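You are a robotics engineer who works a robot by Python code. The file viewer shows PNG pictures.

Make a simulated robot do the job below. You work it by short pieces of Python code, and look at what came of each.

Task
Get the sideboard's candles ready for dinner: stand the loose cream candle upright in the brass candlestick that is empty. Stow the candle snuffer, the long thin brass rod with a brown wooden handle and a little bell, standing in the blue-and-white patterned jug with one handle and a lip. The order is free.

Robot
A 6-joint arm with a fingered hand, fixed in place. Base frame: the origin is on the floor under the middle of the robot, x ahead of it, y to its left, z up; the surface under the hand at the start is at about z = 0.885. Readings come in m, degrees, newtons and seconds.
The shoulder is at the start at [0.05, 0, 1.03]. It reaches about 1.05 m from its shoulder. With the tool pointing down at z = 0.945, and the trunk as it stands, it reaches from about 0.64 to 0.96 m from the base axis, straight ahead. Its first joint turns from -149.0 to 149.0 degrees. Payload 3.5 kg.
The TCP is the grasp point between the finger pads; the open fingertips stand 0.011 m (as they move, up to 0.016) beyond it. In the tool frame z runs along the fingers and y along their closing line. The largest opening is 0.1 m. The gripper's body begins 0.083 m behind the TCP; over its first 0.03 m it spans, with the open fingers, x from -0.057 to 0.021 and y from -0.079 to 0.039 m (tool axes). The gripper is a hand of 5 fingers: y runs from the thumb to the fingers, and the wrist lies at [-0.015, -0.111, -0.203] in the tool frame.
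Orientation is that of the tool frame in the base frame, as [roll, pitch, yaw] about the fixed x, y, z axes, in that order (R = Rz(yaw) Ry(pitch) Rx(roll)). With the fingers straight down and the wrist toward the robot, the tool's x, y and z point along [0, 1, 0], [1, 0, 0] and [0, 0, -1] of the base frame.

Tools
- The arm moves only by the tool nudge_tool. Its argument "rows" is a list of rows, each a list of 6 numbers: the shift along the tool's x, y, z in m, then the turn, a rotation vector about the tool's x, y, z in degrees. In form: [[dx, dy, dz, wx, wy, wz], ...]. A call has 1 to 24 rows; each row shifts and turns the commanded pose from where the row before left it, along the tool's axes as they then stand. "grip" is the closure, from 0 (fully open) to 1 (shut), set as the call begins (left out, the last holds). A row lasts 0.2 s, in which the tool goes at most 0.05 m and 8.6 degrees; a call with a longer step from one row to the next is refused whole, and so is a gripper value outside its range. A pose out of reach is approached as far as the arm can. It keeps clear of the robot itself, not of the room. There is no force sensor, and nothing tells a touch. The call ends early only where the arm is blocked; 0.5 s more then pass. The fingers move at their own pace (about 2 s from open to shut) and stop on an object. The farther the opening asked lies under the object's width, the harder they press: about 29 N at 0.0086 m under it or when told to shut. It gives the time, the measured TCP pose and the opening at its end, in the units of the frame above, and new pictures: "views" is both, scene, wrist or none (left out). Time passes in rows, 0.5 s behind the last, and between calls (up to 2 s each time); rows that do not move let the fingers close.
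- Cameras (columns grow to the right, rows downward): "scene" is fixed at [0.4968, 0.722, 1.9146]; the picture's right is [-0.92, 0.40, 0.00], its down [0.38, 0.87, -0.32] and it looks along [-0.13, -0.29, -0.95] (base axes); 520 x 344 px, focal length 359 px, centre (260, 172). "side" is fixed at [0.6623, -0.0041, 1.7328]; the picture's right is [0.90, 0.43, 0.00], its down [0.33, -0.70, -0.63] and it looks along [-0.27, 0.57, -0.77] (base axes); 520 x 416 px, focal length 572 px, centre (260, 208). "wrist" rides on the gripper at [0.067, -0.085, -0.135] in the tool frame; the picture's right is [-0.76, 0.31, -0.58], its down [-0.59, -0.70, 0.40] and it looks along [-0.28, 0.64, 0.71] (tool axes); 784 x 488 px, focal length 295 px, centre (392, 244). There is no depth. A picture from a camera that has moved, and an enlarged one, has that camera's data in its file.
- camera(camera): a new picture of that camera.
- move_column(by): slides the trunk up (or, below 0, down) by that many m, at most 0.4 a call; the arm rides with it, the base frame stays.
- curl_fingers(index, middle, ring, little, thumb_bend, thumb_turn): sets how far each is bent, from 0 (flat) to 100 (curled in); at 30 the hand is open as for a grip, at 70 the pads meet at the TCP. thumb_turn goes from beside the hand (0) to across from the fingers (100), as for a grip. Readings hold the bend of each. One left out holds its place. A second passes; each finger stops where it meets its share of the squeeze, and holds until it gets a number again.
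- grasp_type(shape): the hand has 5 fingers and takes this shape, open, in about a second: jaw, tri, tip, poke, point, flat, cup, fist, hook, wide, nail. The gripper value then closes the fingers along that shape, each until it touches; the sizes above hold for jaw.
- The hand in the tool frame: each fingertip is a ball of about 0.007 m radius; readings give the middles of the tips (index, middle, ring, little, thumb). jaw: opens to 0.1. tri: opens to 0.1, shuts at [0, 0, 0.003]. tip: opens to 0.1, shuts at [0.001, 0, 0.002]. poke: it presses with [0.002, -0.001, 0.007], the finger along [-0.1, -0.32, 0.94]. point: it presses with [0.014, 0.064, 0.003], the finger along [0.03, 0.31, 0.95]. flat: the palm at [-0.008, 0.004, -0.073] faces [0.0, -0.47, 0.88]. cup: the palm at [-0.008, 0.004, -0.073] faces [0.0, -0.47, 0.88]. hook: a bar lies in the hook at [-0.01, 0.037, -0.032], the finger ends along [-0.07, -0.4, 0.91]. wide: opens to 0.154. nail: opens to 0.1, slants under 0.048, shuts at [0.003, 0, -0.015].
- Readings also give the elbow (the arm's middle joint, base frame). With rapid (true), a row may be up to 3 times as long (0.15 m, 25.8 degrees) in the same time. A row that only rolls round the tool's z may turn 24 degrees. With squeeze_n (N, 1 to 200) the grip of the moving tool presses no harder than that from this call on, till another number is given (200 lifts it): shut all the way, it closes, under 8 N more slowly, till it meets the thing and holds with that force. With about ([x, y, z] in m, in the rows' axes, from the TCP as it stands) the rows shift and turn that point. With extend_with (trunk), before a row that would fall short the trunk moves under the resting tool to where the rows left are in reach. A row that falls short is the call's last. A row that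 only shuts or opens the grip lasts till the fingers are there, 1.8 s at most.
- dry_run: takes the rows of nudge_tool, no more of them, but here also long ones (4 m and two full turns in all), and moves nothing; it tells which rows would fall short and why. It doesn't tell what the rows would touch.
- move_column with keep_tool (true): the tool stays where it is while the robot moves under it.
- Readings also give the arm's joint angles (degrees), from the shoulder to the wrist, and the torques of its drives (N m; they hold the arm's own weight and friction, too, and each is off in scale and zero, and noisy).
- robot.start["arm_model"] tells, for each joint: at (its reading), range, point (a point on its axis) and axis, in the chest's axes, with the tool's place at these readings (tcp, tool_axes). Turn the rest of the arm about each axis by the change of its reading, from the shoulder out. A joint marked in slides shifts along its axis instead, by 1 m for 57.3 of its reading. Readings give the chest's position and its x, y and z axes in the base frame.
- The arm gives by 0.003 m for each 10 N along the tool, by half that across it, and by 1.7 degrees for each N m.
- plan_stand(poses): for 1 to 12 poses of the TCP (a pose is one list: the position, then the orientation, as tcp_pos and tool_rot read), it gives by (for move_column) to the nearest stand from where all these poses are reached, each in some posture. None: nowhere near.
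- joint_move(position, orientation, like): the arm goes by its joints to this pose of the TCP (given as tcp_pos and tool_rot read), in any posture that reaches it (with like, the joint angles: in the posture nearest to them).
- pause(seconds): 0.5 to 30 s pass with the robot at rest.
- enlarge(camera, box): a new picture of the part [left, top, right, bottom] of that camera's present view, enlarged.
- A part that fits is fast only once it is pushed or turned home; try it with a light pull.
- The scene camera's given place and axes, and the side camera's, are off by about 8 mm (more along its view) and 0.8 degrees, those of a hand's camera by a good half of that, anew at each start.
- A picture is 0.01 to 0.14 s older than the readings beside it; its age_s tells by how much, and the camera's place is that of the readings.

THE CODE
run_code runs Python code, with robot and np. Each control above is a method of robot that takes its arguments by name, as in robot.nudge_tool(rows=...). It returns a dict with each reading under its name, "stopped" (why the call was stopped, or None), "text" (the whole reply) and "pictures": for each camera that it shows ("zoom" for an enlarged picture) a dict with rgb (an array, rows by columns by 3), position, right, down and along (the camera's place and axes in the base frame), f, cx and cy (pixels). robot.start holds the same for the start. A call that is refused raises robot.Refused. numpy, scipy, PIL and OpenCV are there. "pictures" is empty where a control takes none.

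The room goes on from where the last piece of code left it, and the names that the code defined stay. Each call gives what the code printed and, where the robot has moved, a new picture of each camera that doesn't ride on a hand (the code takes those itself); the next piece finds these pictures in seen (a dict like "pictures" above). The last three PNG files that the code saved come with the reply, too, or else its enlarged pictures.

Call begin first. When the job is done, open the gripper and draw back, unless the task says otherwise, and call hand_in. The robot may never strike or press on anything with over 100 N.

Request:
begin()

```text
The code runs in /workdir/runs/start0.
t: 0.0
tcp_pos: [0.2997, 0.4453, 1.1829]
tool_rot: [179.9, 0.1, 90.0]
opening: 0.1002
shape: jaw
bend: [30.0, 30.0, 30.0, 30.0, 30.0, 98.0]
fingertips: [[0.0059, 0.0548, 0.0], [-0.0108, 0.0568, 0.0035], [-0.0282, 0.0574, 0.0002], [-0.0428, 0.0531, -0.0212], [-0.0003, -0.0586, 0.0037]]
joint angles: [-71.9, 128.3, 0.0, 5.4, -37.6, -110.4, 52.7]
joint torques: [1.27, 14.24, -0.02, 24.96, -0.63, 0.52, -0.06]
elbow: [0.165, 0.3539, 1.3248]
trunk travel left (down, up): [-0.525, 0.185]
chest position: [-0.0012, 0.0024, 1.0307]
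chest axes: [[1.0, 0.0, 0.0015], [0.0, 1.0, -0.0016], [-0.0015, 0.0016, 1.0]]
at 0 s; pictures: scene, side
```

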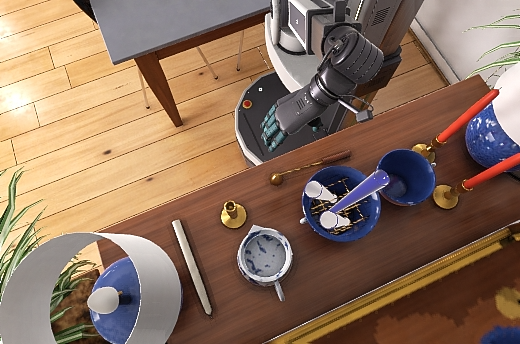

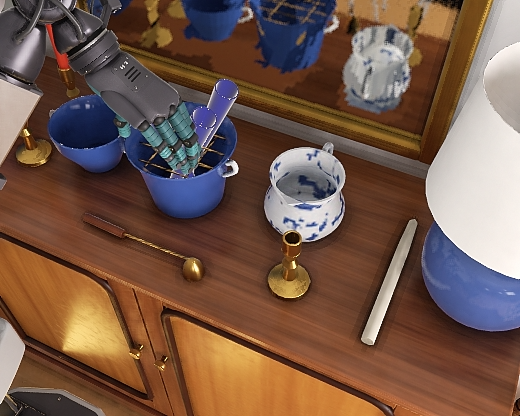

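```python
import numpy as np, json
from PIL import Image
print(robot.start.keys())
print(robot.start['arm_model'])
for k,p in robot.start['pictures'].items():
    print(k,{a:b for a,b in p.items() if a!='rgb'})
r=robot.camera(camera='wrist')
W0=r['pictures']['wrist']
print({a:b for a,b in W0.items() if a!='rgb'})
Image.fromarray(W0['rgb']).save('w0.png')
for k in ['scene','side']:
    im=Image.fromarray(robot.start['pictures'][k]['rgb']); im.resize((im.width*3,im.height*3),Image.LANCZOS).save(k+'3.png')
```

```text
dict_keys(['stopped', 'text', 't', 'tcp_pos', 'tool_rot', 'opening', 'shape', 'bend', 'fingertips', 'joint angles', 'joint torques', 'elbow', 'trunk travel left (down, up)', 'chest position', 'chest axes', 'pictures', 'arm_model'])
{'at': [-71.86, 128.34, 0.0, 5.43, -37.56, -110.39, 52.71], 'range': [[-147.0, 147.0], [38.0, 138.0], [0.0, 0.0], [0.0, 19.0], [-164.0, 164.0], [-115.0, 115.0], [-172.0, 172.0]], 'point': [[0.0513, -0.0015, -0.1298], [0.0515, -0.0017, 0.0002], [0.1398, 0.2663, 0.2239], [0.1679, 0.3517, 0.2952], [0.1679, 0.3517, 0.2952], [0.1924, 0.4262, 0.3573], [0.2314, 0.4263, 0.3053]], 'axis': [[-0.0015, 0.0016, -1.0], [0.9503, -0.3113, -0.0019], [0.0, 0.0, 0.0], [0.2451, 0.7443, 0.6212], [0.2451, 0.7443, 0.6212], [0.6363, -0.607, 0.4762], [0.6002, 0.0018, -0.7998]], 'slides': [False, False, False, True, False, False, False], 'tcp': [0.3032, 0.4416, 0.1542], 'tool_axes': [[0.0001, 1.0, 0.0023], [1.0, -0.0001, -0.002], [-0.002, 0.0023, -1.0]]}
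scene {'position': array([0.4968, 0.722 , 1.9146]), 'right': array([-0.9153,  0.4028,  0.    ]), 'down': array([ 0.3817,  0.8674, -0.3193]), 'along': array([-0.1286, -0.2923, -0.9477]), 'f': 359.0, 'cx': 260.0, 'cy': 172.0, 'age_s': 0.138}
wrist {'position': array([0.2149, 0.5125, 1.3163]), 'right': array([ 0.3072, -0.7559,  0.5781]), 'down': array([-0.7036, -0.5895, -0.3969]), 'along': array([ 0.6408, -0.2848, -0.7129]), 'f': 294.9, 'cx': 392.0, 'cy': 244.0, 'age_s': 0.135}
side {'position': array([ 0.6623, -0.0041,  1.7328]), 'right': array([0.9036, 0.4284, 0.    ]), 'down': array([ 0.3317, -0.6995, -0.633 ]), 'along': array([-0.2712,  0.572 , -0.7742]), 'f': 571.5, 'cx': 260.0, 'cy': 208.0, 'age_s': 0.121}
{'position': array([0.2149, 0.5125, 1.3163]), 'right': array([ 0.3072, -0.7559,  0.5781]), 'down': array([-0.7036, -0.5895, -0.3969]), 'along': array([ 0.6408, -0.2848, -0.7129]), 'f': 294.9, 'cx': 392.0, 'cy': 244.0, 'age_s': 0.135}
at 0 s; pictures: w0.png, scene3.png, side3.png
```

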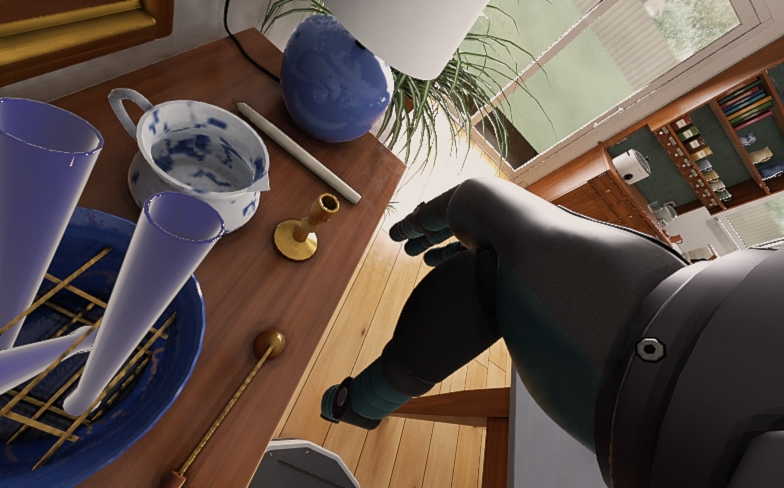

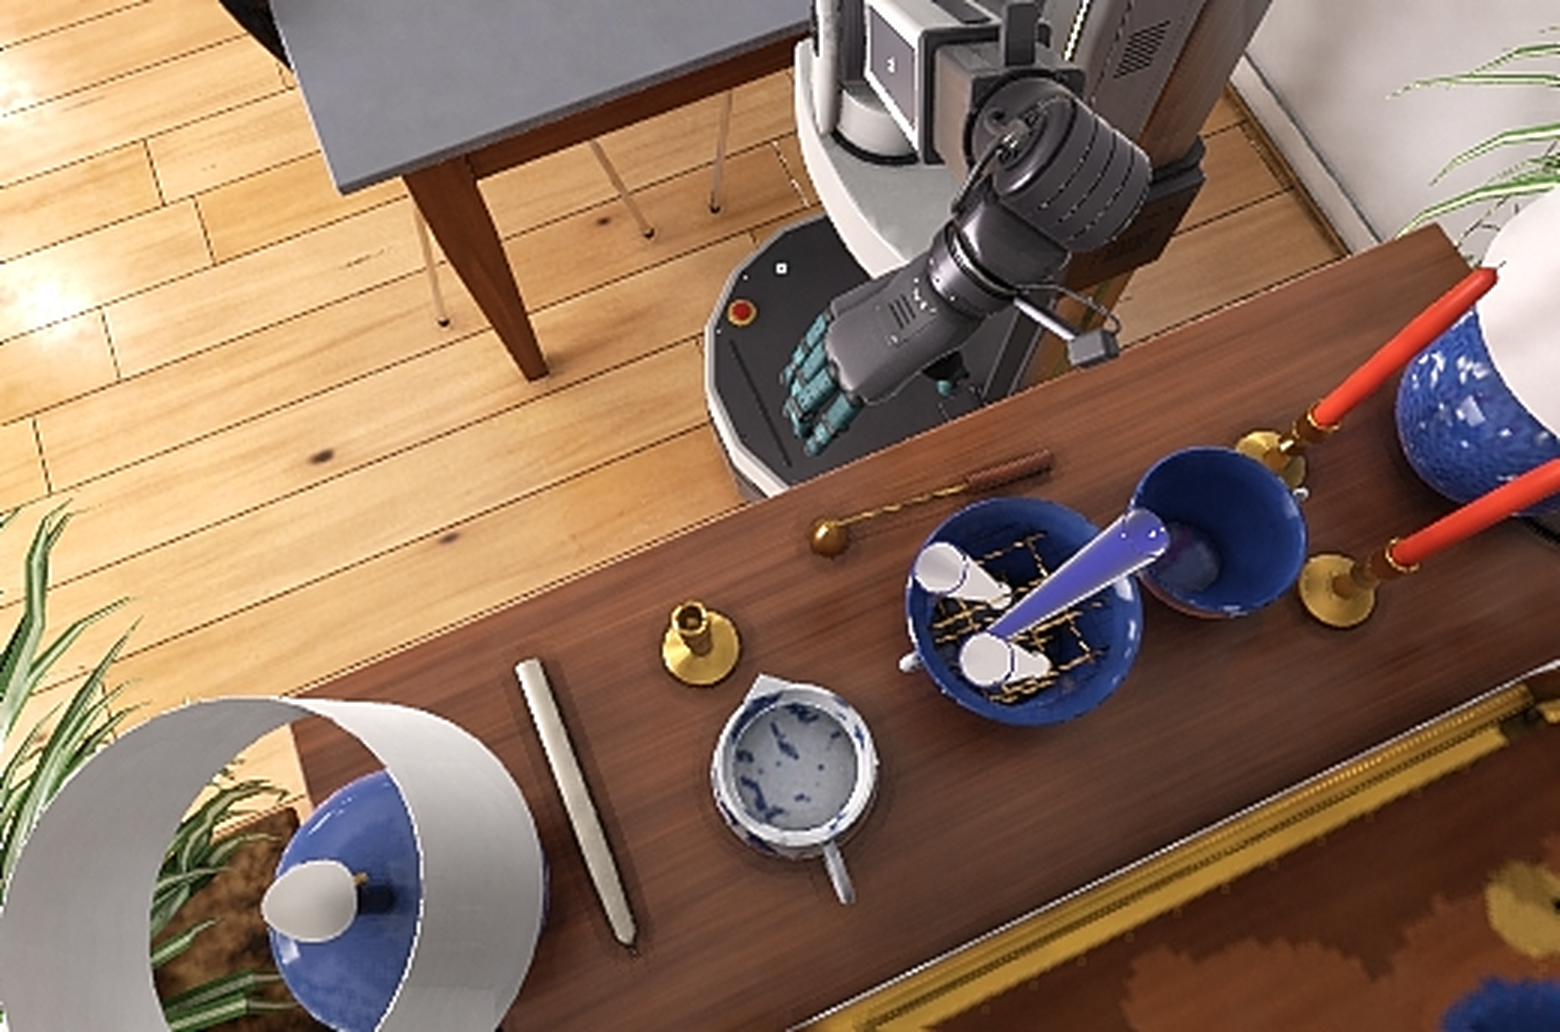

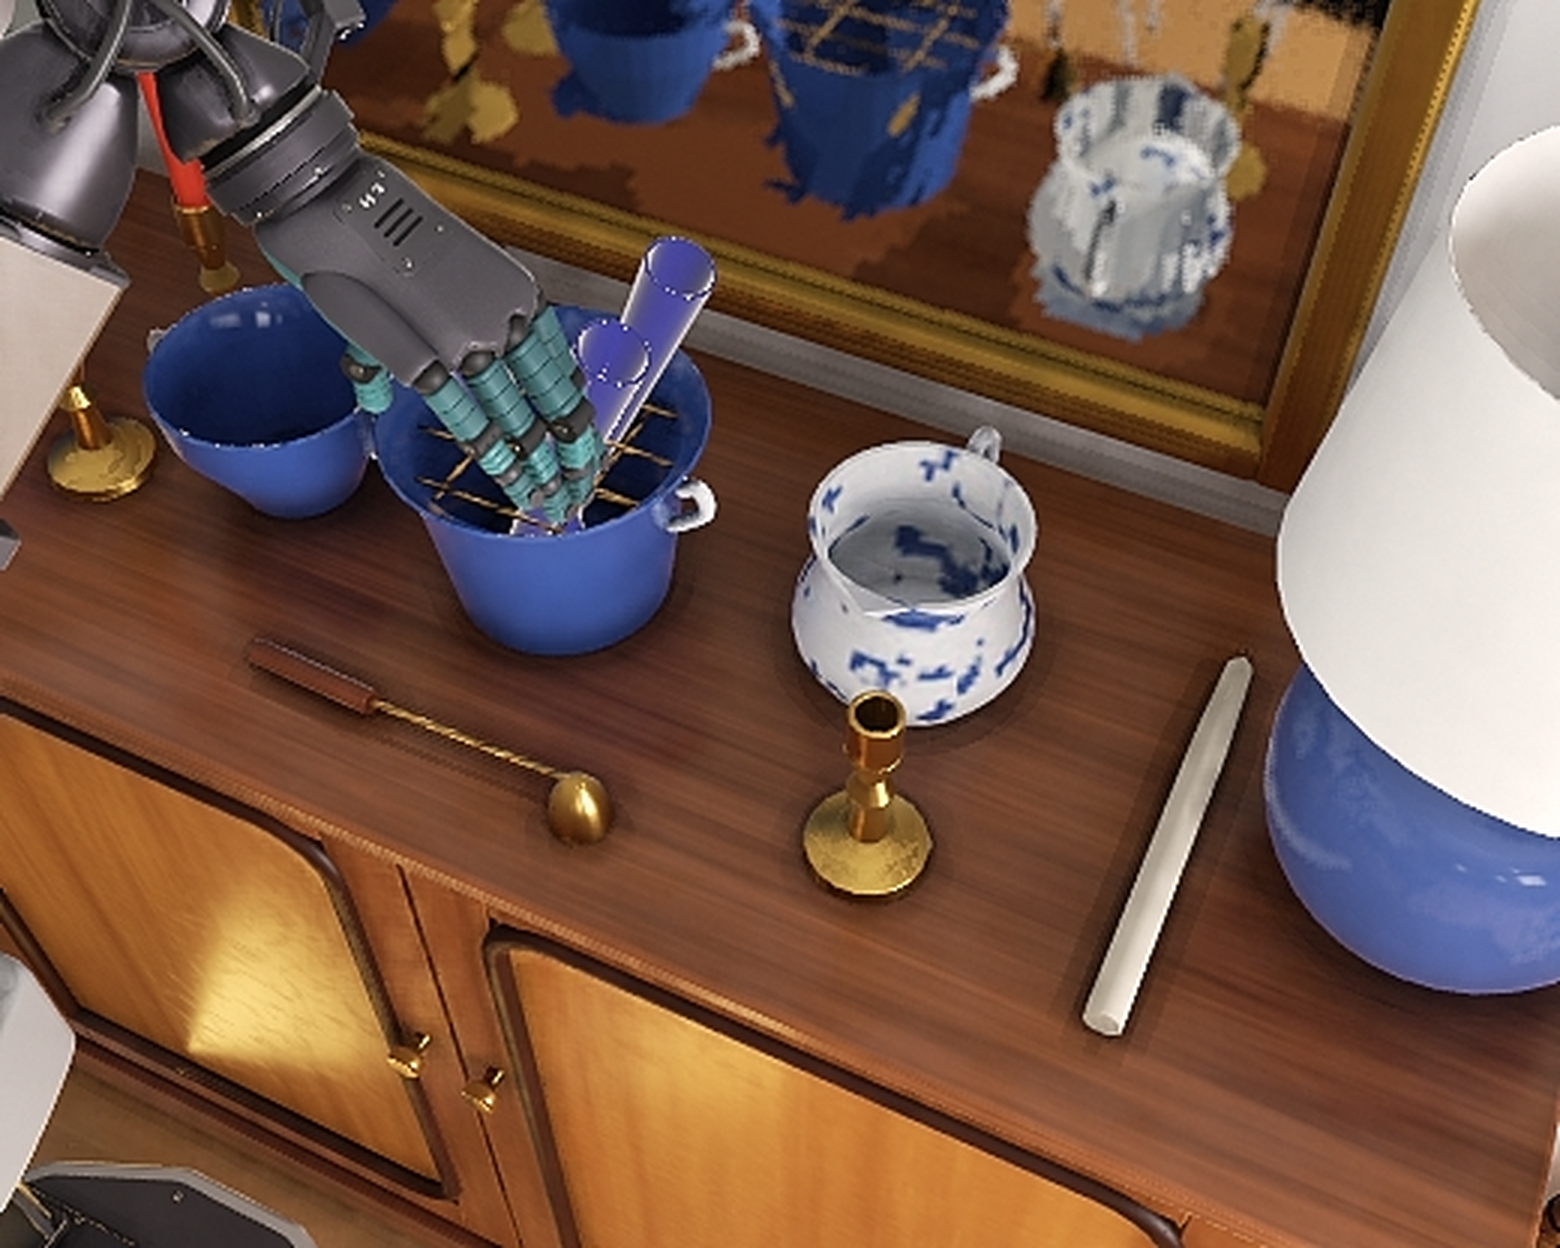

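```python
from scipy.spatial.transform import Rotation as Rot
import cv2
def ray(p,u,v):
    d=np.array(p['along'])+np.array(p['right'])*(u-p['cx'])/p['f']+np.array(p['down'])*(v-p['cy'])/p['f']
    return np.array(p['position']),d/np.linalg.norm(d)
def onz(p,u,v,z):
    o,d=ray(p,u,v); return o+d*(z-o[2])/d[2]
def proj(p,X):
    d=np.array(X)-np.array(p['position']); z=d@np.array(p['along'])
    return np.stack([p['cx']+p['f']*(d@np.array(p['right']))/z,p['cy']+p['f']*(d@np.array(p['down']))/z],-1)
def tri(*obs):
    A=np.zeros((3,3));b=np.zeros(3);rs=[]
    for p,u,v in obs:
        o,d=ray(p,u,v);M=np.eye(3)-np.outer(d,d);A+=M;b+=M@o;rs.append((o,M))
    X=np.linalg.solve(A,b)
    return X.round(4),[round(float(np.linalg.norm(M@(X-o))),4) for o,M in rs]
def zoom(cam,box,name=None):
    r=robot.enlarge(camera=cam,box=list(box)); p=r['pictures']['zoom']
    if name: Image.fromarray(p['rgb']).save(name)
    return p
SC0=robot.start['pictures']['scene'];SD0=robot.start['pictures']['side']
Z1=zoom('scene',[160,190,320,325],'z1.png')
Z2=zoom('side',[250,130,440,360],'z2.png')
Z3=zoom('wrist',[100,70,380,280],'z3.png')
for p in (Z1,Z2,Z3): print(p['rgb'].shape,{a:b for a,b in p.items() if a!='rgb'})
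```

```text
(344, 520, 3) {'position': array([0.4968, 0.722 , 1.9146]), 'right': array([-0.9153,  0.4028,  0.    ]), 'down': array([ 0.3817,  0.8674, -0.3193]), 'along': array([-0.1286, -0.2923, -0.9477]), 'f': 914.8, 'cx': 311.0, 'cy': -45.9, 'age_s': 0.138}
(416, 520, 3) {'position': array([ 0.6623, -0.0041,  1.7328]), 'right': array([0.9036, 0.4284, 0.    ]), 'down': array([ 0.3317, -0.6995, -0.633 ]), 'along': array([-0.2712,  0.572 , -0.7742]), 'f': 1033.6, 'cx': 106.3, 'cy': 141.1, 'age_s': 0.121}
(488, 784, 3) {'position': array([0.2149, 0.5125, 1.3163]), 'right': array([ 0.3072, -0.7559,  0.5781]), 'down': array([-0.7036, -0.5895, -0.3969]), 'along': array([ 0.6408, -0.2848, -0.7129]), 'f': 685.3, 'cx': 745.2, 'cy': 404.3, 'age_s': 0.135}
at 0 s; pictures: z1.png, z2.png, z3.png
```

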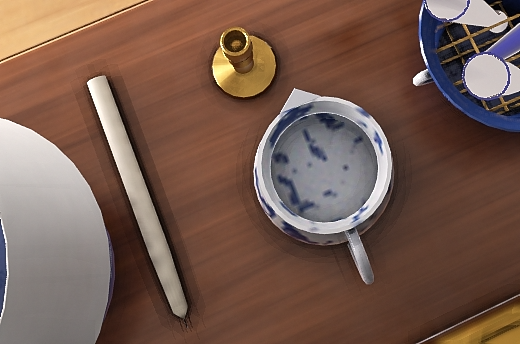

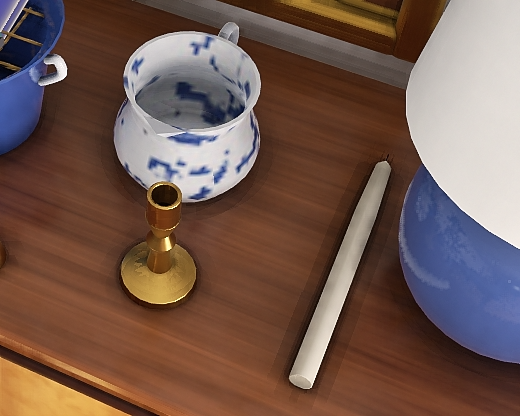

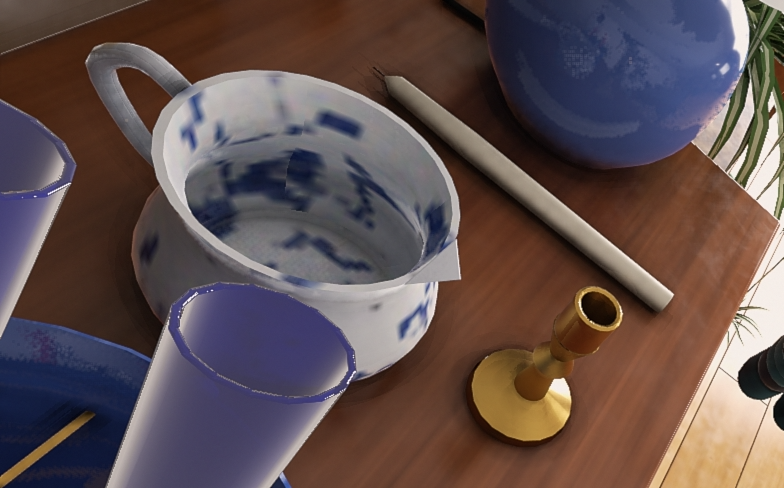

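```python
print('socket',tri((Z1,235,40),(Z2,164,195),(Z3,598,308)))
print('socket sc-sd',tri((Z1,235,40),(Z2,164,195)))
print('socket sc-w',tri((Z1,235,40),(Z3,598,308)))
print('base',tri((Z1,244,66),(Z2,158,272),(Z3,521,394)))
print('candle butt',tri((Z1,96,78),(Z2,301,381),(Z3,665,302)))
print('candle tip',tri((Z1,182,317),(Z2,385,161),(Z3,387,79)))
print('lip',tri((Z1,294,89),(Z2,156,134),(Z3,460,279)))
print('jug rim c',tri((Z1,326,165),(Z2,192,82),(Z3,305,180)))
Z4=zoom('scene',[255,130,365,205],'z4.png')
Z5=zoom('side',[70,190,220,300],'z5.png')
Z6=zoom('wrist',[120,310,330,488],'z6.png')
```

```text
socket (array([0.4804, 0.4966, 1.0095]), [0.0012, 0.0006, 0.0008])
socket sc-sd (array([0.4809, 0.4961, 1.0112]), [0.0005, 0.0005])
socket sc-w (array([0.4811, 0.4962, 1.0079]), [0.0007, 0.0007])
base (array([0.4804, 0.4976, 0.8846]), [0.0011, 0.0009, 0.0011])
candle butt (array([0.6397, 0.4455, 0.8866]), [0.003, 0.0009, 0.0027])
candle tip (array([0.6403, 0.7174, 0.8873]), [0.0018, 0.0025, 0.0027])
lip (array([0.4448, 0.5631, 1.001 ]), [0.0016, 0.0012, 0.0013])
jug rim c (array([0.4458, 0.6459, 0.9912]), [0.0016, 0.0006, 0.0015])
at 0 s; pictures: z4.png, z5.png, z6.png
```

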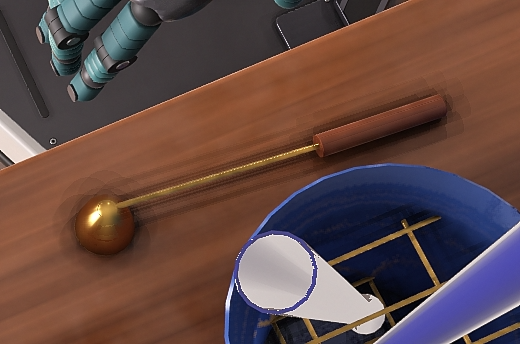

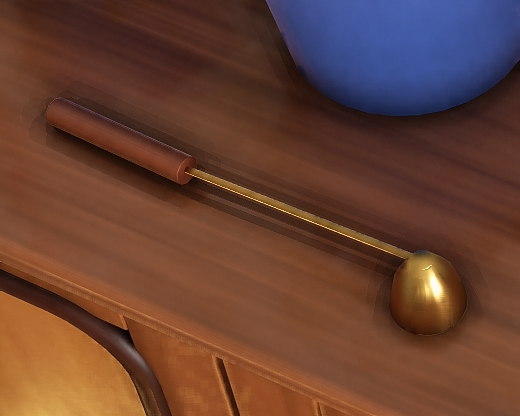

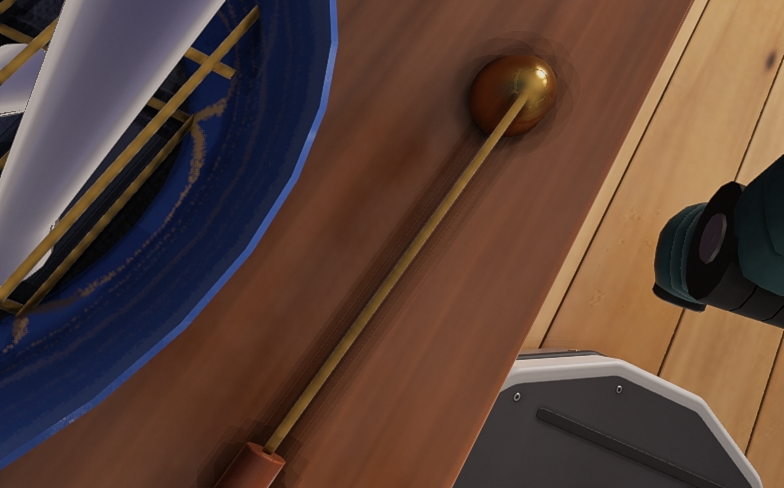

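```python
print('handle/rod',tri((Z4,318,146),(Z5,187,170),(Z6,267,452)))
print('handle end',tri((Z4,443,107),(Z5,55,111)))
print('bell top',tri((Z4,108,206),(Z5,421,258),(Z6,528,88)))
print('bell base c',tri((Z4,105,226),(Z5,429,302),(Z6,511,96)))
s=lambda u,v:(u/3,v/3)
print('flute A',tri((SC0,*s(940,567)),(SD0,*s(613,352)),(W0,183,217)))
print('flute B',tri((SC0,*s(988,658)),(SD0,*s(680,265)),(W0,42,125)))
for nm,(u,v) in dict(e1=(300,690),e2=(1437,225),e3=(760,500),back1=(790,1030),back2=(1555,665)).items():
    print(nm,onz(SC0,u/3,v/3,0.88))
for nm,(u,v) in dict(e1=(0,690),e2=(1180,1200),back1=(720,355),back2=(1280,540)).items():
    print(nm,onz(SD0,u/3,v/3,0.88))
print('corner',tri((SC0,*s(285,697)),(W0,406,165)))
print('bowl rim c',tri((SC0,*s(1023,610)),(SD0,*s(545,420))))
print('bowl2 rim c',tri((SC0,*s(1218,530)),(SD0,*s(262,362))))
Z7=zoom('scene',[0,210,200,344],'z7.png')
Z8=zoom('side',[400,30,520,340],'z8.png')
```

```text
handle/rod (array([0.1736, 0.4534, 0.8966]), [0.0016, 0.0024, 0.003])
handle end (array([0.079 , 0.4605, 0.8864]), [0.0008, 0.0008])
bell top (array([0.3201, 0.4443, 0.919 ]), [0.0013, 0.0004, 0.0016])
bell base c (array([0.3217, 0.444 , 0.8814]), [0.0005, 0.0012, 0.0014])
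flute A (array([0.2967, 0.5654, 1.1335]), [0.0013, 0.0007, 0.0016])
flute B (array([0.2965, 0.6411, 1.1339]), [0.0021, 0.0015, 0.0032])
e1 [0.84985123 0.37859473 0.88      ]
e2 [-0.45212469  0.38457292  0.88      ]
e3 [0.36812915 0.37894656 0.88      ]
back1 [0.53918549 0.83994273 0.88      ]
back2 [-0.26927124  0.84461757  0.88      ]
e1 [-0.05268625  0.36985616  0.88      ]
e2 [0.70641584 0.37348756 0.88      ]
back1 [0.21388423 0.83843078 0.88      ]
back2 [0.63483572 0.8349516  0.88      ]
corner (array([0.8674, 0.3817, 0.8704]), [0.0053, 0.0053])
bowl rim c (array([0.2186, 0.6062, 1.0178]), [0.0008, 0.0008])
bowl2 rim c (array([0.0064, 0.6056, 0.9807]), [0.0036, 0.0036])
at 0 s; pictures: z7.png, z8.png
```

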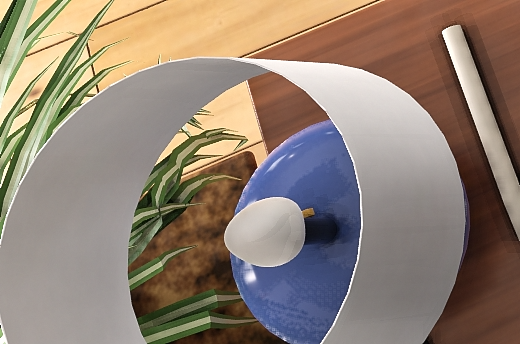

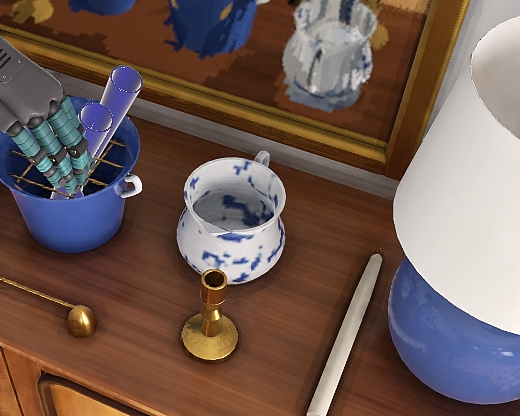

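```python
from scipy.optimize import least_squares
def fitcirc(obs,x0):
    def res(x):
        return [np.linalg.norm(onz(p,u,v,x[2])[:2]-x[:2])-x[3] for p,u,v in obs]
    r=least_squares(res,x0); return r.x.round(4),np.abs(r.fun).max().round(4)
top=[(Z7,362,230),(Z7,345,140),(Z7,290,82),(Z7,210,57),(Z7,110,85),(Z7,30,165),(Z7,0,245),(Z7,330,325),(Z8,470,70),(Z8,490,27),(Z8,520,16),(Z8,488,125),(Z8,520,155)]
print('shade top',fitcirc(top,[0.76,0.62,1.4,0.1]))
bot=[(Z7,465,210),(Z7,440,130),(Z7,370,72),(Z7,440,322),(Z7,128,250),(Z7,150,165),(Z7,215,97),(Z8,393,215),(Z8,410,265),(Z8,455,305),(Z8,520,328),(W0,370,52),(W0,420,78),(W0,340,22)]
print('shade bot',fitcirc(bot,[0.76,0.62,1.15,0.14]))
jug=[(Z2,123,78),(Z2,261,85),(Z2,190,31),(Z2,200,134),(Z3,152,150),(Z3,255,70),(Z3,460,215),(Z3,330,293),(Z1,261,165),(Z1,390,165),(Z1,326,97),(Z1,326,233)]
print('jug rim',fitcirc(jug,[0.445,0.645,0.99,0.06]))
for nm,(u,v) in dict(a=(470,215),b=(330,121),c=(230,250)).items(): print(onz(Z7,u,v,0.97))
print(onz(Z8,388,300,0.97),onz(Z8,490,402,0.95))
print('red candles', tri((SC0,*s(1318,415)),(SD0,*s(78,395))), onz(SC0,*s(1272,465),0.885),onz(SC0,*s(1338,590),0.885))
print('flute C',onz(SC0,*s(1140,535),1.134))
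```

```text
shade top (array([0.7772, 0.6134, 1.3067, 0.1131]), np.float64(0.0065))
shade bot (array([0.7775, 0.6173, 1.1192, 0.137 ]), np.float64(0.0111))
jug rim (array([0.4469, 0.6418, 0.9975, 0.0654]), np.float64(0.0031))
[0.67303496 0.64649959 0.97      ]
[0.77104227 0.50596461 0.97      ]
[0.89464658 0.5837241  0.97      ]
[0.67228044 0.58553736 0.97      ] [0.81310928 0.51388539 0.95      ]
red candles (array([-0.1311,  0.5488,  0.9579]), [0.0173, 0.0173]) [-0.1267655   0.55709514  0.885     ] [-0.11545179  0.6965069   0.885     ]
flute C [0.14649928 0.60543644 1.134     ]
at 0 s; pictures: none, as the robot has not moved
```

```python
np.set_printoptions(precision=4,suppress=True,linewidth=160)
LAST=robot.start
def Rof(r): return Rot.from_euler('xyz',r['tool_rot'],degrees=True).as_matrix()
def pose(r=None):
    r=r or LAST
    return np.array(r['tcp_pos']),Rof(r)
def brief(r):
    print('t',r['t'],'pos',r['tcp_pos'],'rot',r['tool_rot'],'open',r['opening'],'q',r['joint angles'],'trunk',r['trunk travel left (down, up)'],'stopped',r['stopped'])
def mkrows(p0,R0,p1,R1,step=0.03,ang=6.0,nmin=1):
    rv=Rot.from_matrix(R0.T@R1).as_rotvec()
    n=int(max(nmin,np.ceil(np.linalg.norm(p1-p0)/step),np.ceil(np.degrees(np.linalg.norm(rv))/ang)))
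    rows=[];R=R0.copy()
    for i in range(n):
        d=R.T@((p1-p0)/n)
        rows.append([*map(float,d),*map(float,np.degrees(rv/n))])
        R=R@Rot.from_rotvec(rv/n).as_matrix()
    return rows
def nudge(rows,**kw):
    global LAST
    for i in range(0,len(rows),24):
        r=robot.nudge_tool(rows=rows[i:i+24],**kw); LAST=r
        if r['stopped']: 
            print('STOPPED',r['text']); break
    return r
def goto(p1,R1=None,step=0.03,ang=6.0,quiet=False,**kw):
    p0,R0=pose()
    if R1 is None: R1=R0
    r=nudge(mkrows(p0,R0,np.array(p1,float),R1,step,ang),**kw)
    if not quiet: brief(r)
    return r
Z6ROW=[[0,0,0,0,0,0]]
for g in [0.3,0.5,0.6,0.7,0.8,0.85]:
    r=nudge(Z6ROW*3,grip=g)
    print(g,r['opening'],r['bend'],r['fingertips'])
print(r['text'])
r=nudge(Z6ROW*3,grip=0.55)
ZA=zoom('side',[40,30,260,210],'z1.png')
ZB=zoom('scene',[240,40,400,160],'z2.png')
Image.fromarray(robot.camera(camera='wrist')['pictures']['wrist']['rgb']).save('w.png')
```

```text
0.3 0.0696 [42.0, 42.0, 42.0, 42.0, 42.0, 99.0] [[0.0064, 0.0419, 0.0039], [-0.0107, 0.0412, 0.0048], [-0.0274, 0.0423, 0.0011], [-0.0433, 0.0437, -0.0165], [0.0004, -0.0431, 0.0031]]
0.5 0.0504 [50.0, 50.0, 50.0, 50.0, 50.0, 100.0] [[0.006, 0.032, 0.0034], [-0.0106, 0.0324, 0.0038], [-0.0268, 0.0333, 0.0009], [-0.0427, 0.0335, -0.0127], [0.0001, -0.0327, 0.0034]]
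0.6 0.038 [55.0, 54.0, 54.0, 55.0, 55.0, 100.0] [[0.0056, 0.0266, 0.0038], [-0.0112, 0.0271, 0.0036], [-0.0271, 0.0273, 0.0015], [-0.0429, 0.0291, -0.0121], [0.0, -0.0272, 0.0024]]
0.7 0.0285 [58.0, 58.0, 58.0, 58.0, 58.0, 100.0] [[0.0061, 0.022, 0.0042], [-0.0111, 0.022, 0.004], [-0.0269, 0.0238, 0.0008], [-0.0425, 0.0244, -0.0106], [0.0002, -0.0229, 0.0036]]
0.8 0.0187 [61.0, 62.0, 62.0, 62.0, 63.0, 100.0] [[0.0053, 0.0171, 0.0042], [-0.0106, 0.0168, 0.0042], [-0.0272, 0.0178, 0.0013], [-0.0421, 0.0201, -0.0116], [0.0001, -0.018, 0.0034]]
0.85 0.0144 [64.0, 64.0, 64.0, 64.0, 64.0, 100.0] [[0.0065, 0.0139, 0.0038], [-0.0105, 0.0148, 0.0043], [-0.0274, 0.015, 0.0007], [-0.042, 0.0165, -0.011], [-0.0003, -0.014, 0.0032]]
t: 8.0
tcp_pos: [0.3005, 0.4454, 1.1838]
tool_rot: [179.9, 0.1, 90.0]
opening: 0.0144
shape: jaw
bend: [64.0, 64.0, 64.0, 64.0, 64.0, 100.0]
fingertips: [[0.0065, 0.0139, 0.0038], [-0.0105, 0.0148, 0.0043], [-0.0274, 0.015, 0.0007], [-0.042, 0.0165, -0.011], [-0.0003, -0.014, 0.0032]]
joint angles: [-71.7, 128.4, 0.0, 5.4, -37.6, -110.4, 52.5]
joint torques: [1.25, 14.37, 0.08, 25.53, -0.59, 0.47, -0.08]
elbow: [0.1659, 0.3545, 1.3265]
joints allow a turn about the tool's z of: [10.0, -110.0]
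trunk travel left (down, up): [-0.525, 0.185]
chest position: [-0.0012, 0.0024, 1.0307]
chest axes: [[1.0, 0.0, 0.0015], [0.0, 1.0, -0.0016], [-0.0015, 0.0016, 1.0]]
at 10 s; pictures: scene, side, z1.png, z2.png, w.png
```

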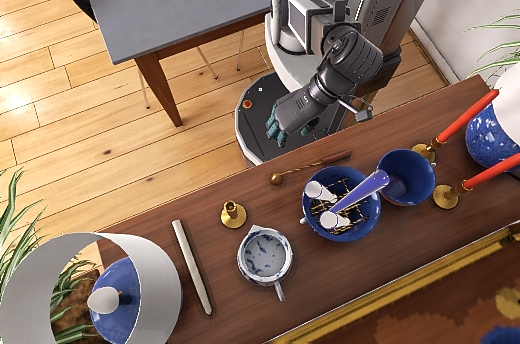

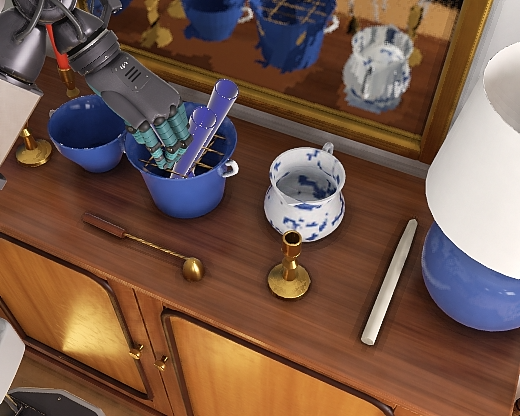

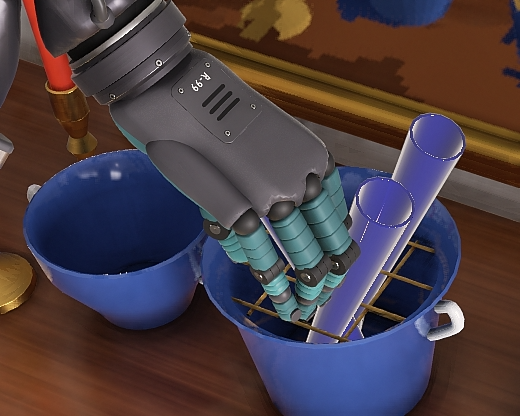

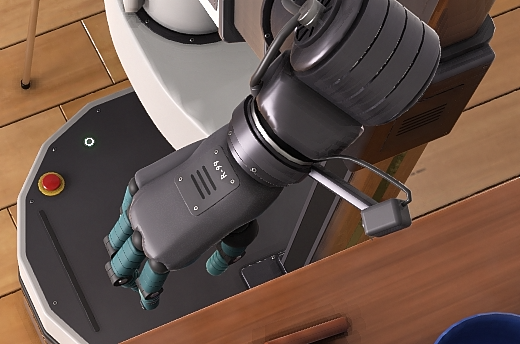

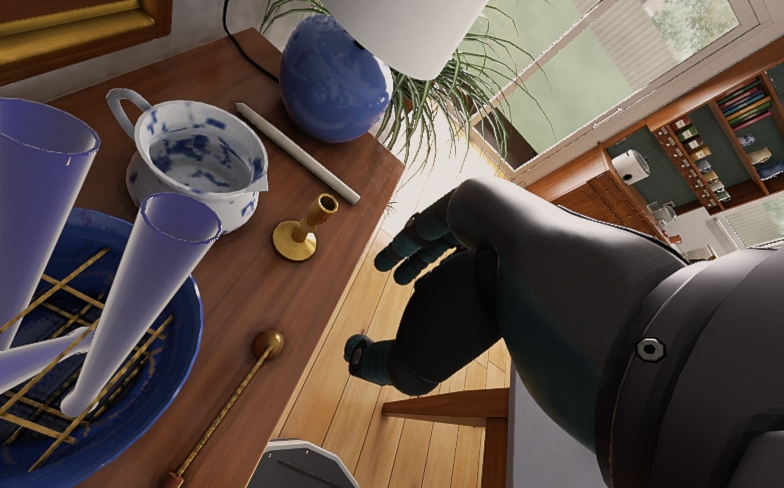

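```python
AM=robot.start['arm_model']
q_at=np.array(AM['at']);PT=np.array(AM['point']);AX=np.array(AM['axis']);RG=np.array(AM['range'])
CH0=np.array(robot.start['chest position']);CA=np.array(robot.start['chest axes']).T
T_tcp=np.array(AM['tcp']);T_R=np.array(AM['tool_axes']).T
def fk(q,col=0.0):
    R=np.eye(3);t=np.zeros(3);pts=[]
    for i in range(7):
        pts.append(R@PT[i]+t)
        if i==2: continue
        d=q[i]-q_at[i];a=AX[i]/np.linalg.norm(AX[i])
        if AM['slides'][i]: t=t+R@a*d/57.3
        else:
            Ri=Rot.from_rotvec(a*np.radians(d)).as_matrix()
            t=t+R@(PT[i]-Ri@PT[i]);R=R@Ri
    c=CH0+np.array([0,0,col])
    return c+CA@(R@T_tcp+t),CA@R@T_R,[c+CA@p for p in pts]
def ik(p,R,col,q0):
    idx=[0,1,3,4,5,6]
    def res(x):
        q=np.zeros(7);q[idx]=x;P,Q,_=fk(q,col)
        return np.r_[(P-p)*100,Rot.from_matrix(R.T@Q).as_rotvec()*20]
    s=least_squares(res,np.array(q0)[idx]);q=np.zeros(7);q[idx]=s.x
    return q
def colnow(r=None):
    r=r or LAST
    return r['chest position'][2]-CH0[2]
print(fk(q_at)[:2])
def Rz(a): return Rot.from_euler('z',a,degrees=True).as_matrix()
def Ry(a): return Rot.from_euler('y',a,degrees=True).as_matrix()
def Rx(a): return Rot.from_euler('x',a,degrees=True).as_matrix()
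def Rdown(yaw): return Rz(yaw)@Rx(180)
def Rhor(az,pitch=0):
    z=np.array([np.cos(np.radians(az)),np.sin(np.radians(az)),0]);x=np.array([0,0,1.]);y=np.cross(z,x)
    return np.stack([x,y,z],1)@Ry(-pitch)
def rpy(R): return Rot.from_matrix(R).as_euler('xyz',degrees=True)
print(Rhor(90,25))
for nm,p,R,cols in [('sn pick',[0.14,0.455,0.89],Rdown(176),[-0.2,-0.25,-0.28,-0.3,-0.33]),('sn above',[0.14,0.455,0.95],Rdown(176),[-0.2,-0.25,-0.28]),
    ('jug above',[0.447,0.642,1.23],Rhor(110),[-0.2,-0.1,0,0.1]),('jug in',[0.43,0.70,1.07],Rhor(110,20),[-0.1,0,0.1]),
    ('cand pick',[0.64,0.53,0.89],Rdown(90),[-0.1,0,0.1]),('cand place',[0.48,0.497,1.09],Rhor(120),[-0.2,0,0.1])]:
    for c in cols:
        print(nm,c,ik(np.array(p),R,c,q_at).round(1))
```

```text
(array([0.3018, 0.4442, 1.1846]), array([[ 0.0001,  1.    , -0.0005],
       [ 1.    , -0.0001,  0.0007],
       [ 0.0007, -0.0005, -1.    ]]))
[[ 0.      1.      0.    ]
 [ 0.4226 -0.      0.9063]
 [ 0.9063  0.     -0.4226]]
sn pick -0.2 [-74.2 126.4   0.   -2.2   7.1 -89.9  -9.5]
sn pick -0.25 [-74.2 131.2   0.   -0.4   7.1 -94.8  -8.9]
sn pick -0.28 [-74.2 133.9   0.    0.8   7.1 -97.4  -8.6]
sn pick -0.3 [-74.2 135.5   0.    1.6   7.2 -99.   -8.4]
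sn pick -0.33 [ -74.2  137.8    0.     2.8    7.2 -101.3   -8.1]
sn above -0.2 [-74.2 132.1   0.   -0.    7.1 -95.7  -8.8]
sn above -0.25 [-74.2 136.3   0.    2.    7.2 -99.8  -8.3]
sn above -0.28 [ -74.2  138.5    0.     3.2    7.2 -102.    -8. ]
jug above -0.2 [-48.8 125.    0.   10.9  38.1 -41.7  59.6]
jug above -0.1 [-48.8 117.4   0.    7.9  44.4 -35.9  51.6]
jug above 0 [-48.8 108.5   0.    5.6  54.8 -30.2  39.2]
jug above 0.1 [-48.8  98.7   0.    4.3  71.4 -25.7  20.5]
jug in -0.1 [-54.4 108.3   0.    7.9  27.  -38.   51. ]
jug in 0 [-54.4  99.1   0.    6.6  34.  -30.1  42.7]
jug in 0.1 [-54.4  89.4   0.    6.1  46.6 -22.6  28.5]
cand pick -0.1 [-47.1 103.    0.   13.8 -26.9 -77.3  47. ]
cand pick 0 [-47.1  95.    0.   12.9 -27.9 -70.2  50.8]
cand pick 0.1 [-47.1  86.9   0.   12.8 -29.6 -63.1  55.1]
cand place -0.2 [-31.4 115.6   0.    4.8  71.1 -56.   31.4]
cand place 0 [-31.4  94.9   0.    1.8  86.1 -51.8   6.3]
cand place 0.1 [-31.4  83.7   0.    1.8  94.9 -51.9  -8. ]
at 10 s; pictures: none, as the robot has not moved
```

```python
bowl=[(SC0,*s(905,600)),(SC0,*s(1020,497)),(SC0,*s(1141,625)),(SC0,*s(1025,725)),(SC0,*s(945,522)),(ZA,202,240),(ZA,330,344),(ZA,461,245),(ZA,250,322),(ZA,420,320),(Z6,337,40),(Z6,280,220),(Z6,130,375),(Z6,0,468),(Z4,400,165),(Z4,290,195),(Z4,490,195)]
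print('bowl',fitcirc(bowl,[0.22,0.6,1.02,0.11]))
q=np.array(LAST['joint angles'])
for p,R in [([0.3,0.435,1.175],Rdown(135)),([0.3,0.435,1.175],Rdown(176)),([0.14,0.437,1.175],Rdown(176))]:
    print(ik(np.array(p),R,0,q).round(1))
PICS=[SC0,SD0,W0]
def wshot(name='w.png'):
    p=robot.camera(camera='wrist')['pictures']['wrist']; p['tcp']=pose(); PICS.append(p)
    if name: Image.fromarray(p['rgb']).save(name)
    return p
goto([0.3,0.435,1.175],Rdown(135))
W1=wshot('w1.png')
goto([0.3,0.435,1.175],Rdown(176))
W2=wshot('w2.png')
```

```text
bowl (array([0.2211, 0.605 , 1.0269, 0.0994]), np.float64(0.0044))
[-62.2 131.7   0.    2.4 -10.3 -95.8  12.9]
[-51.4 130.1   0.    3.4  20.2 -97.8 -26. ]
[-73.4 135.7   0.    0.3   7.7 -99.3  -8.9]
t 11.6 pos [0.3006, 0.4339, 1.1745] rot [-179.9, 0.1, 135.4] open 0.0431 q [-61.7, 131.9, 0.0, 2.4, -9.8, -95.9, 12.3] trunk [-0.525, 0.185] stopped None
t 13.3 pos [0.2997, 0.4347, 1.1751] rot [179.7, -0.2, 175.7] open 0.0431 q [-51.0, 130.2, 0.0, 3.3, 20.6, -97.6, -25.9] trunk [-0.525, 0.185] stopped None
at 13 s; pictures: scene, side, w1.png, w2.png
```

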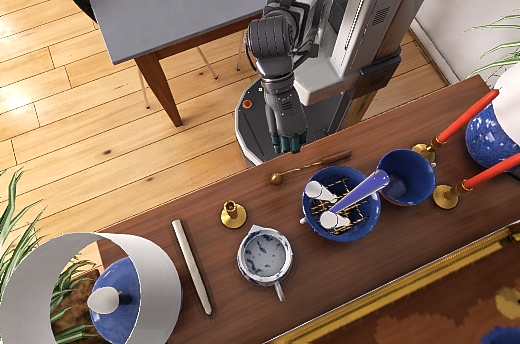

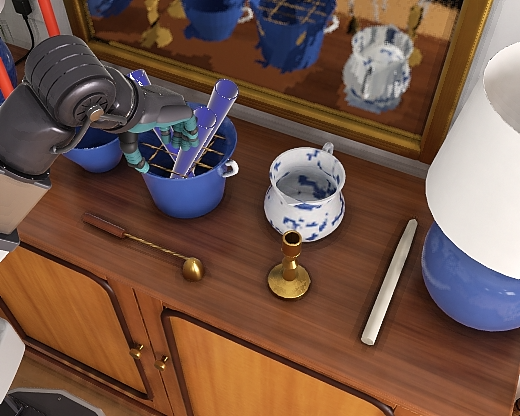

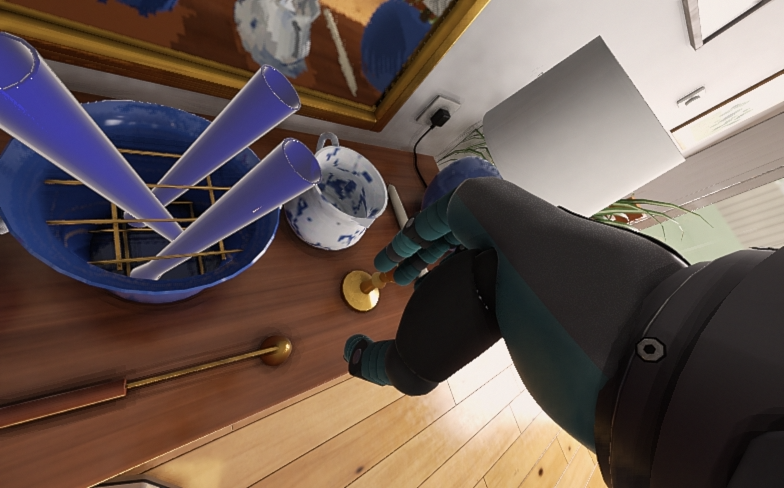

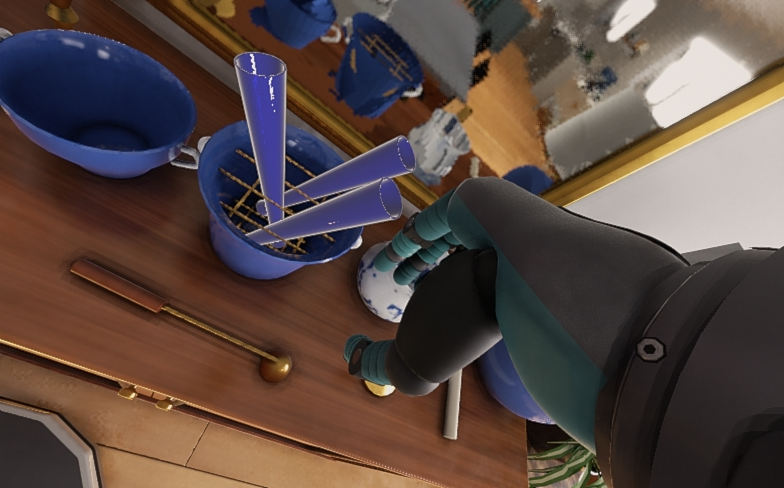

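```python
print('flute C',tri((SC0,*s(1140,535)),(W2,260,65)))
goto([0.138,0.439,1.175],Rdown(176))
W3=wshot('w1.png')
LAST=robot.move_column(by=-0.19);brief(LAST)
W4=wshot('w2.png')
```

```text
flute C (array([0.1389, 0.6036, 1.1226]), [0.0023, 0.0023])
t 14.9 pos [0.1381, 0.4383, 1.1738] rot [-179.8, 0.2, 175.9] open 0.0431 q [-73.5, 135.7, 0.0, 0.4, 7.5, -99.4, -8.8] trunk [-0.525, 0.185] stopped None
t 17.4 pos [0.1373, 0.4385, 0.9859] rot [-179.8, 0.0, 176.1] open 0.0431 q [-73.5, 135.7, 0.0, 0.4, 7.6, -99.4, -8.8] trunk [-0.335, 0.375] stopped None
at 17 s; pictures: scene, side, w1.png, w2.png
```

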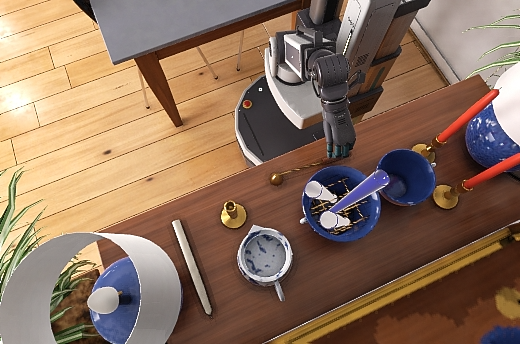

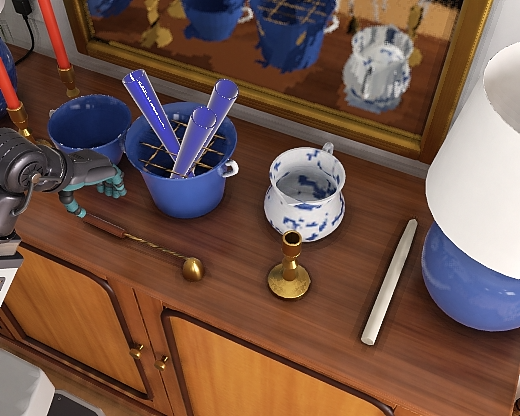

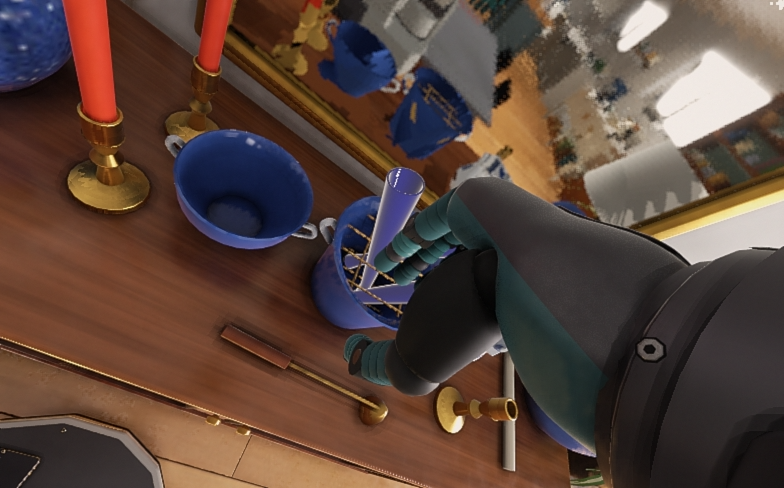

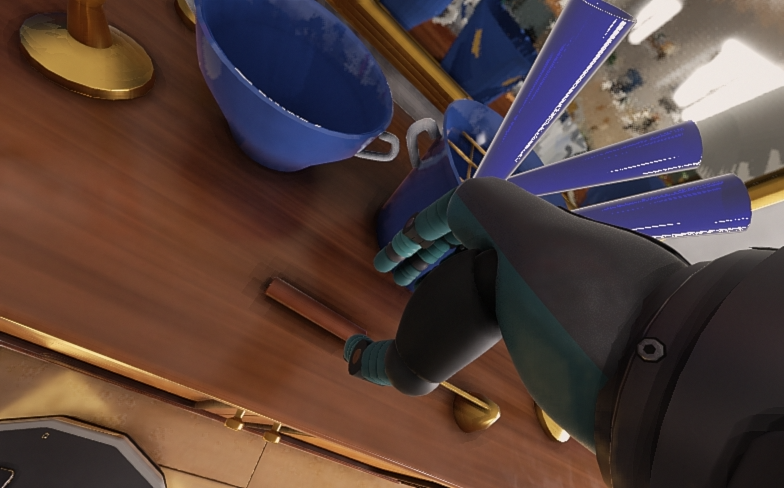

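```python
print('end',tri((W2,75,266),(W3,224,331),(W4,271,287)))
print('junction',tri((W1,127,386),(W2,162,306),(W3,289,364),(Z6,267,452)))
print('belltop',tri((W1,283,346),(W2,283,362),(W3,384,410),(W4,497,411),(Z6,528,88)))
print('socket',tri((W3,511,409),(Z3,598,308)))
def crops(items,name,half=30,k=5,ncol=5):
    tiles=[]
    for p,u,v in items:
        im=p['rgb'];M=np.array([[k,0,-k*(u-half)+ (k-1)/2],[0,k,-k*(v-half)+(k-1)/2]],float)
        t=cv2.warpAffine(im,M,(2*half*k,2*half*k),flags=cv2.INTER_CUBIC)
        t=np.clip((t/255.)**0.7*255,0,255).astype(np.uint8)
        c=half*k
        for a,b in [((c-20,c),(c-5,c)),((c+5,c),(c+20,c)),((c,c-20),(c,c-5)),((c,c+5),(c,c+20))]: cv2.line(t,a,b,(0,255,0),1)
        t[0]=255;t[:,0]=255
        tiles.append(t)
    while len(tiles)%ncol: tiles.append(np.zeros_like(tiles[0]))
    Image.fromarray(np.vstack([np.hstack(tiles[i:i+ncol]) for i in range(0,len(tiles),ncol)])).save(name)
crops([(W2,75,266),(W3,224,331),(W4,271,287),(Z4,443,107),(Z5,55,111),(W1,127,386),(W2,162,306),(W3,289,364),(Z4,318,146),(Z5,187,170)],'c.png')
ZC=zoom('wrist',[230,230,420,400],'z1.png')
```

```text
end (array([0.0832, 0.4481, 0.898 ]), [0.0015, 0.0024, 0.0016])
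junction (array([0.173 , 0.4498, 0.8844]), [0.0007, 0.0046, 0.0017, 0.0034])
belltop (array([0.3214, 0.4413, 0.9109]), [0.0006, 0.0022, 0.0016, 0.0023, 0.0034])
socket (array([0.4947, 0.4966, 0.9906]), [0.001, 0.001])
at 17 s; pictures: c.png, z1.png
```

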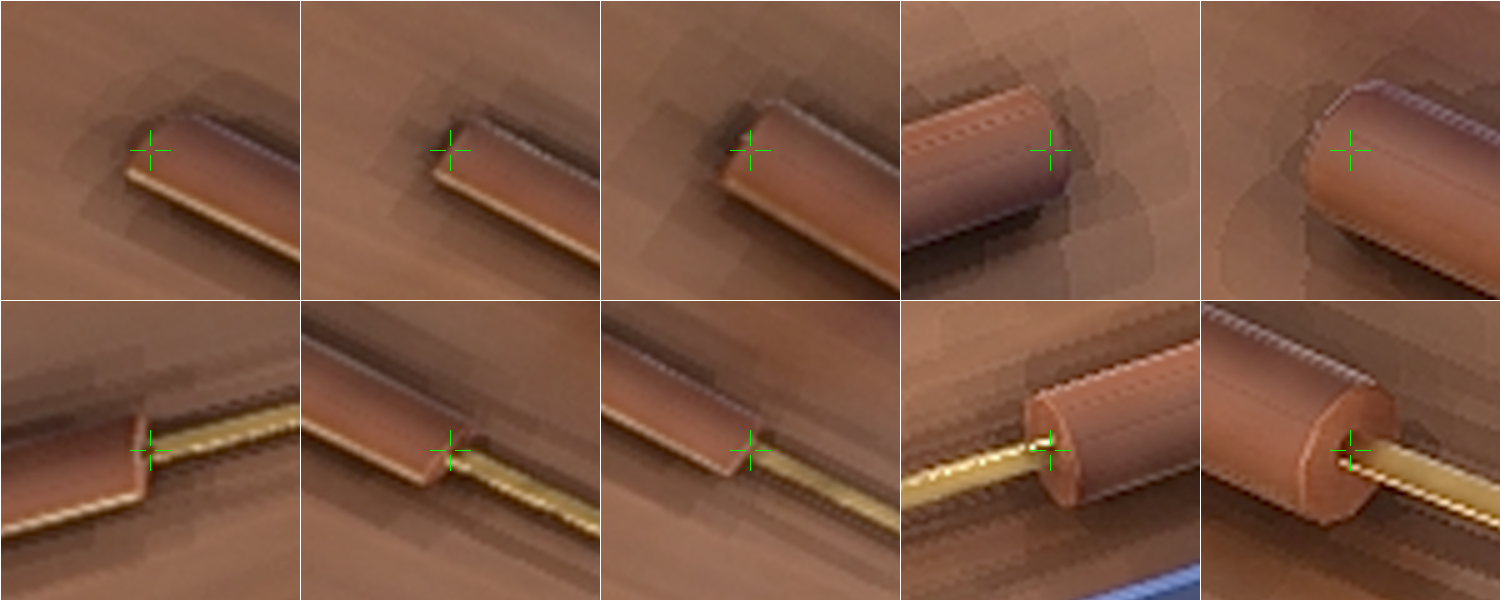

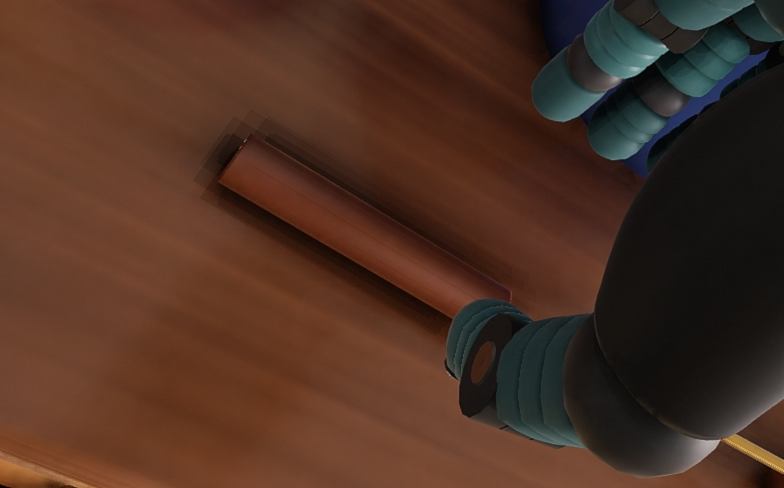

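```python
SD1=seen['side']
LM={
'hend':[(W2,76,265),(W3,224.5,330.5),(W4,271,286),(ZC,233,162),(Z4,442,106),(Z5,56,110)],
'junc':[(W1,125,388),(W2,161,307),(W3,288,364),(Z4,317,146),(Z5,186,170),(Z6,267,452)],
'sock':[(Z1,235,40),(Z2,164,195),(Z3,598,308),(W3,511,409)],
'butt':[(Z1,96,78),(Z2,301,381),(Z3,665,302),(W2,451,437),(W3,509,469)],
'tip':[(Z1,182,317),(Z2,385,161),(Z3,387,79),(W1,391,186)],
'fA':[(SC0,313,189),(ZA,384,202),(Z3,262,342),(W1,302,161),(W2,390,199),(W4,738,202)],
'fB':[(Z1,487,75),(ZA,438,138),(W1,281,88),(W2,405,155),(W4,692,145)],
'fC':[(SC0,380,178),(SD1,133,77),(W2,260,65),(W3,405,181)],
'k1':[(SD0,134,353),(W2,126,391),(W3,213,420),(W4,234,423)],
'k2':[(SD0,160,366),(W2,164,405),(W3,243,431),(W4,272,436)],
}
al=[o for k in LM for o in LM[k]]
crops(al[12:32],'c1.png');crops(al[32:],'c2.png')
```

```text
at 17 s; pictures: c1.png, c2.png
```

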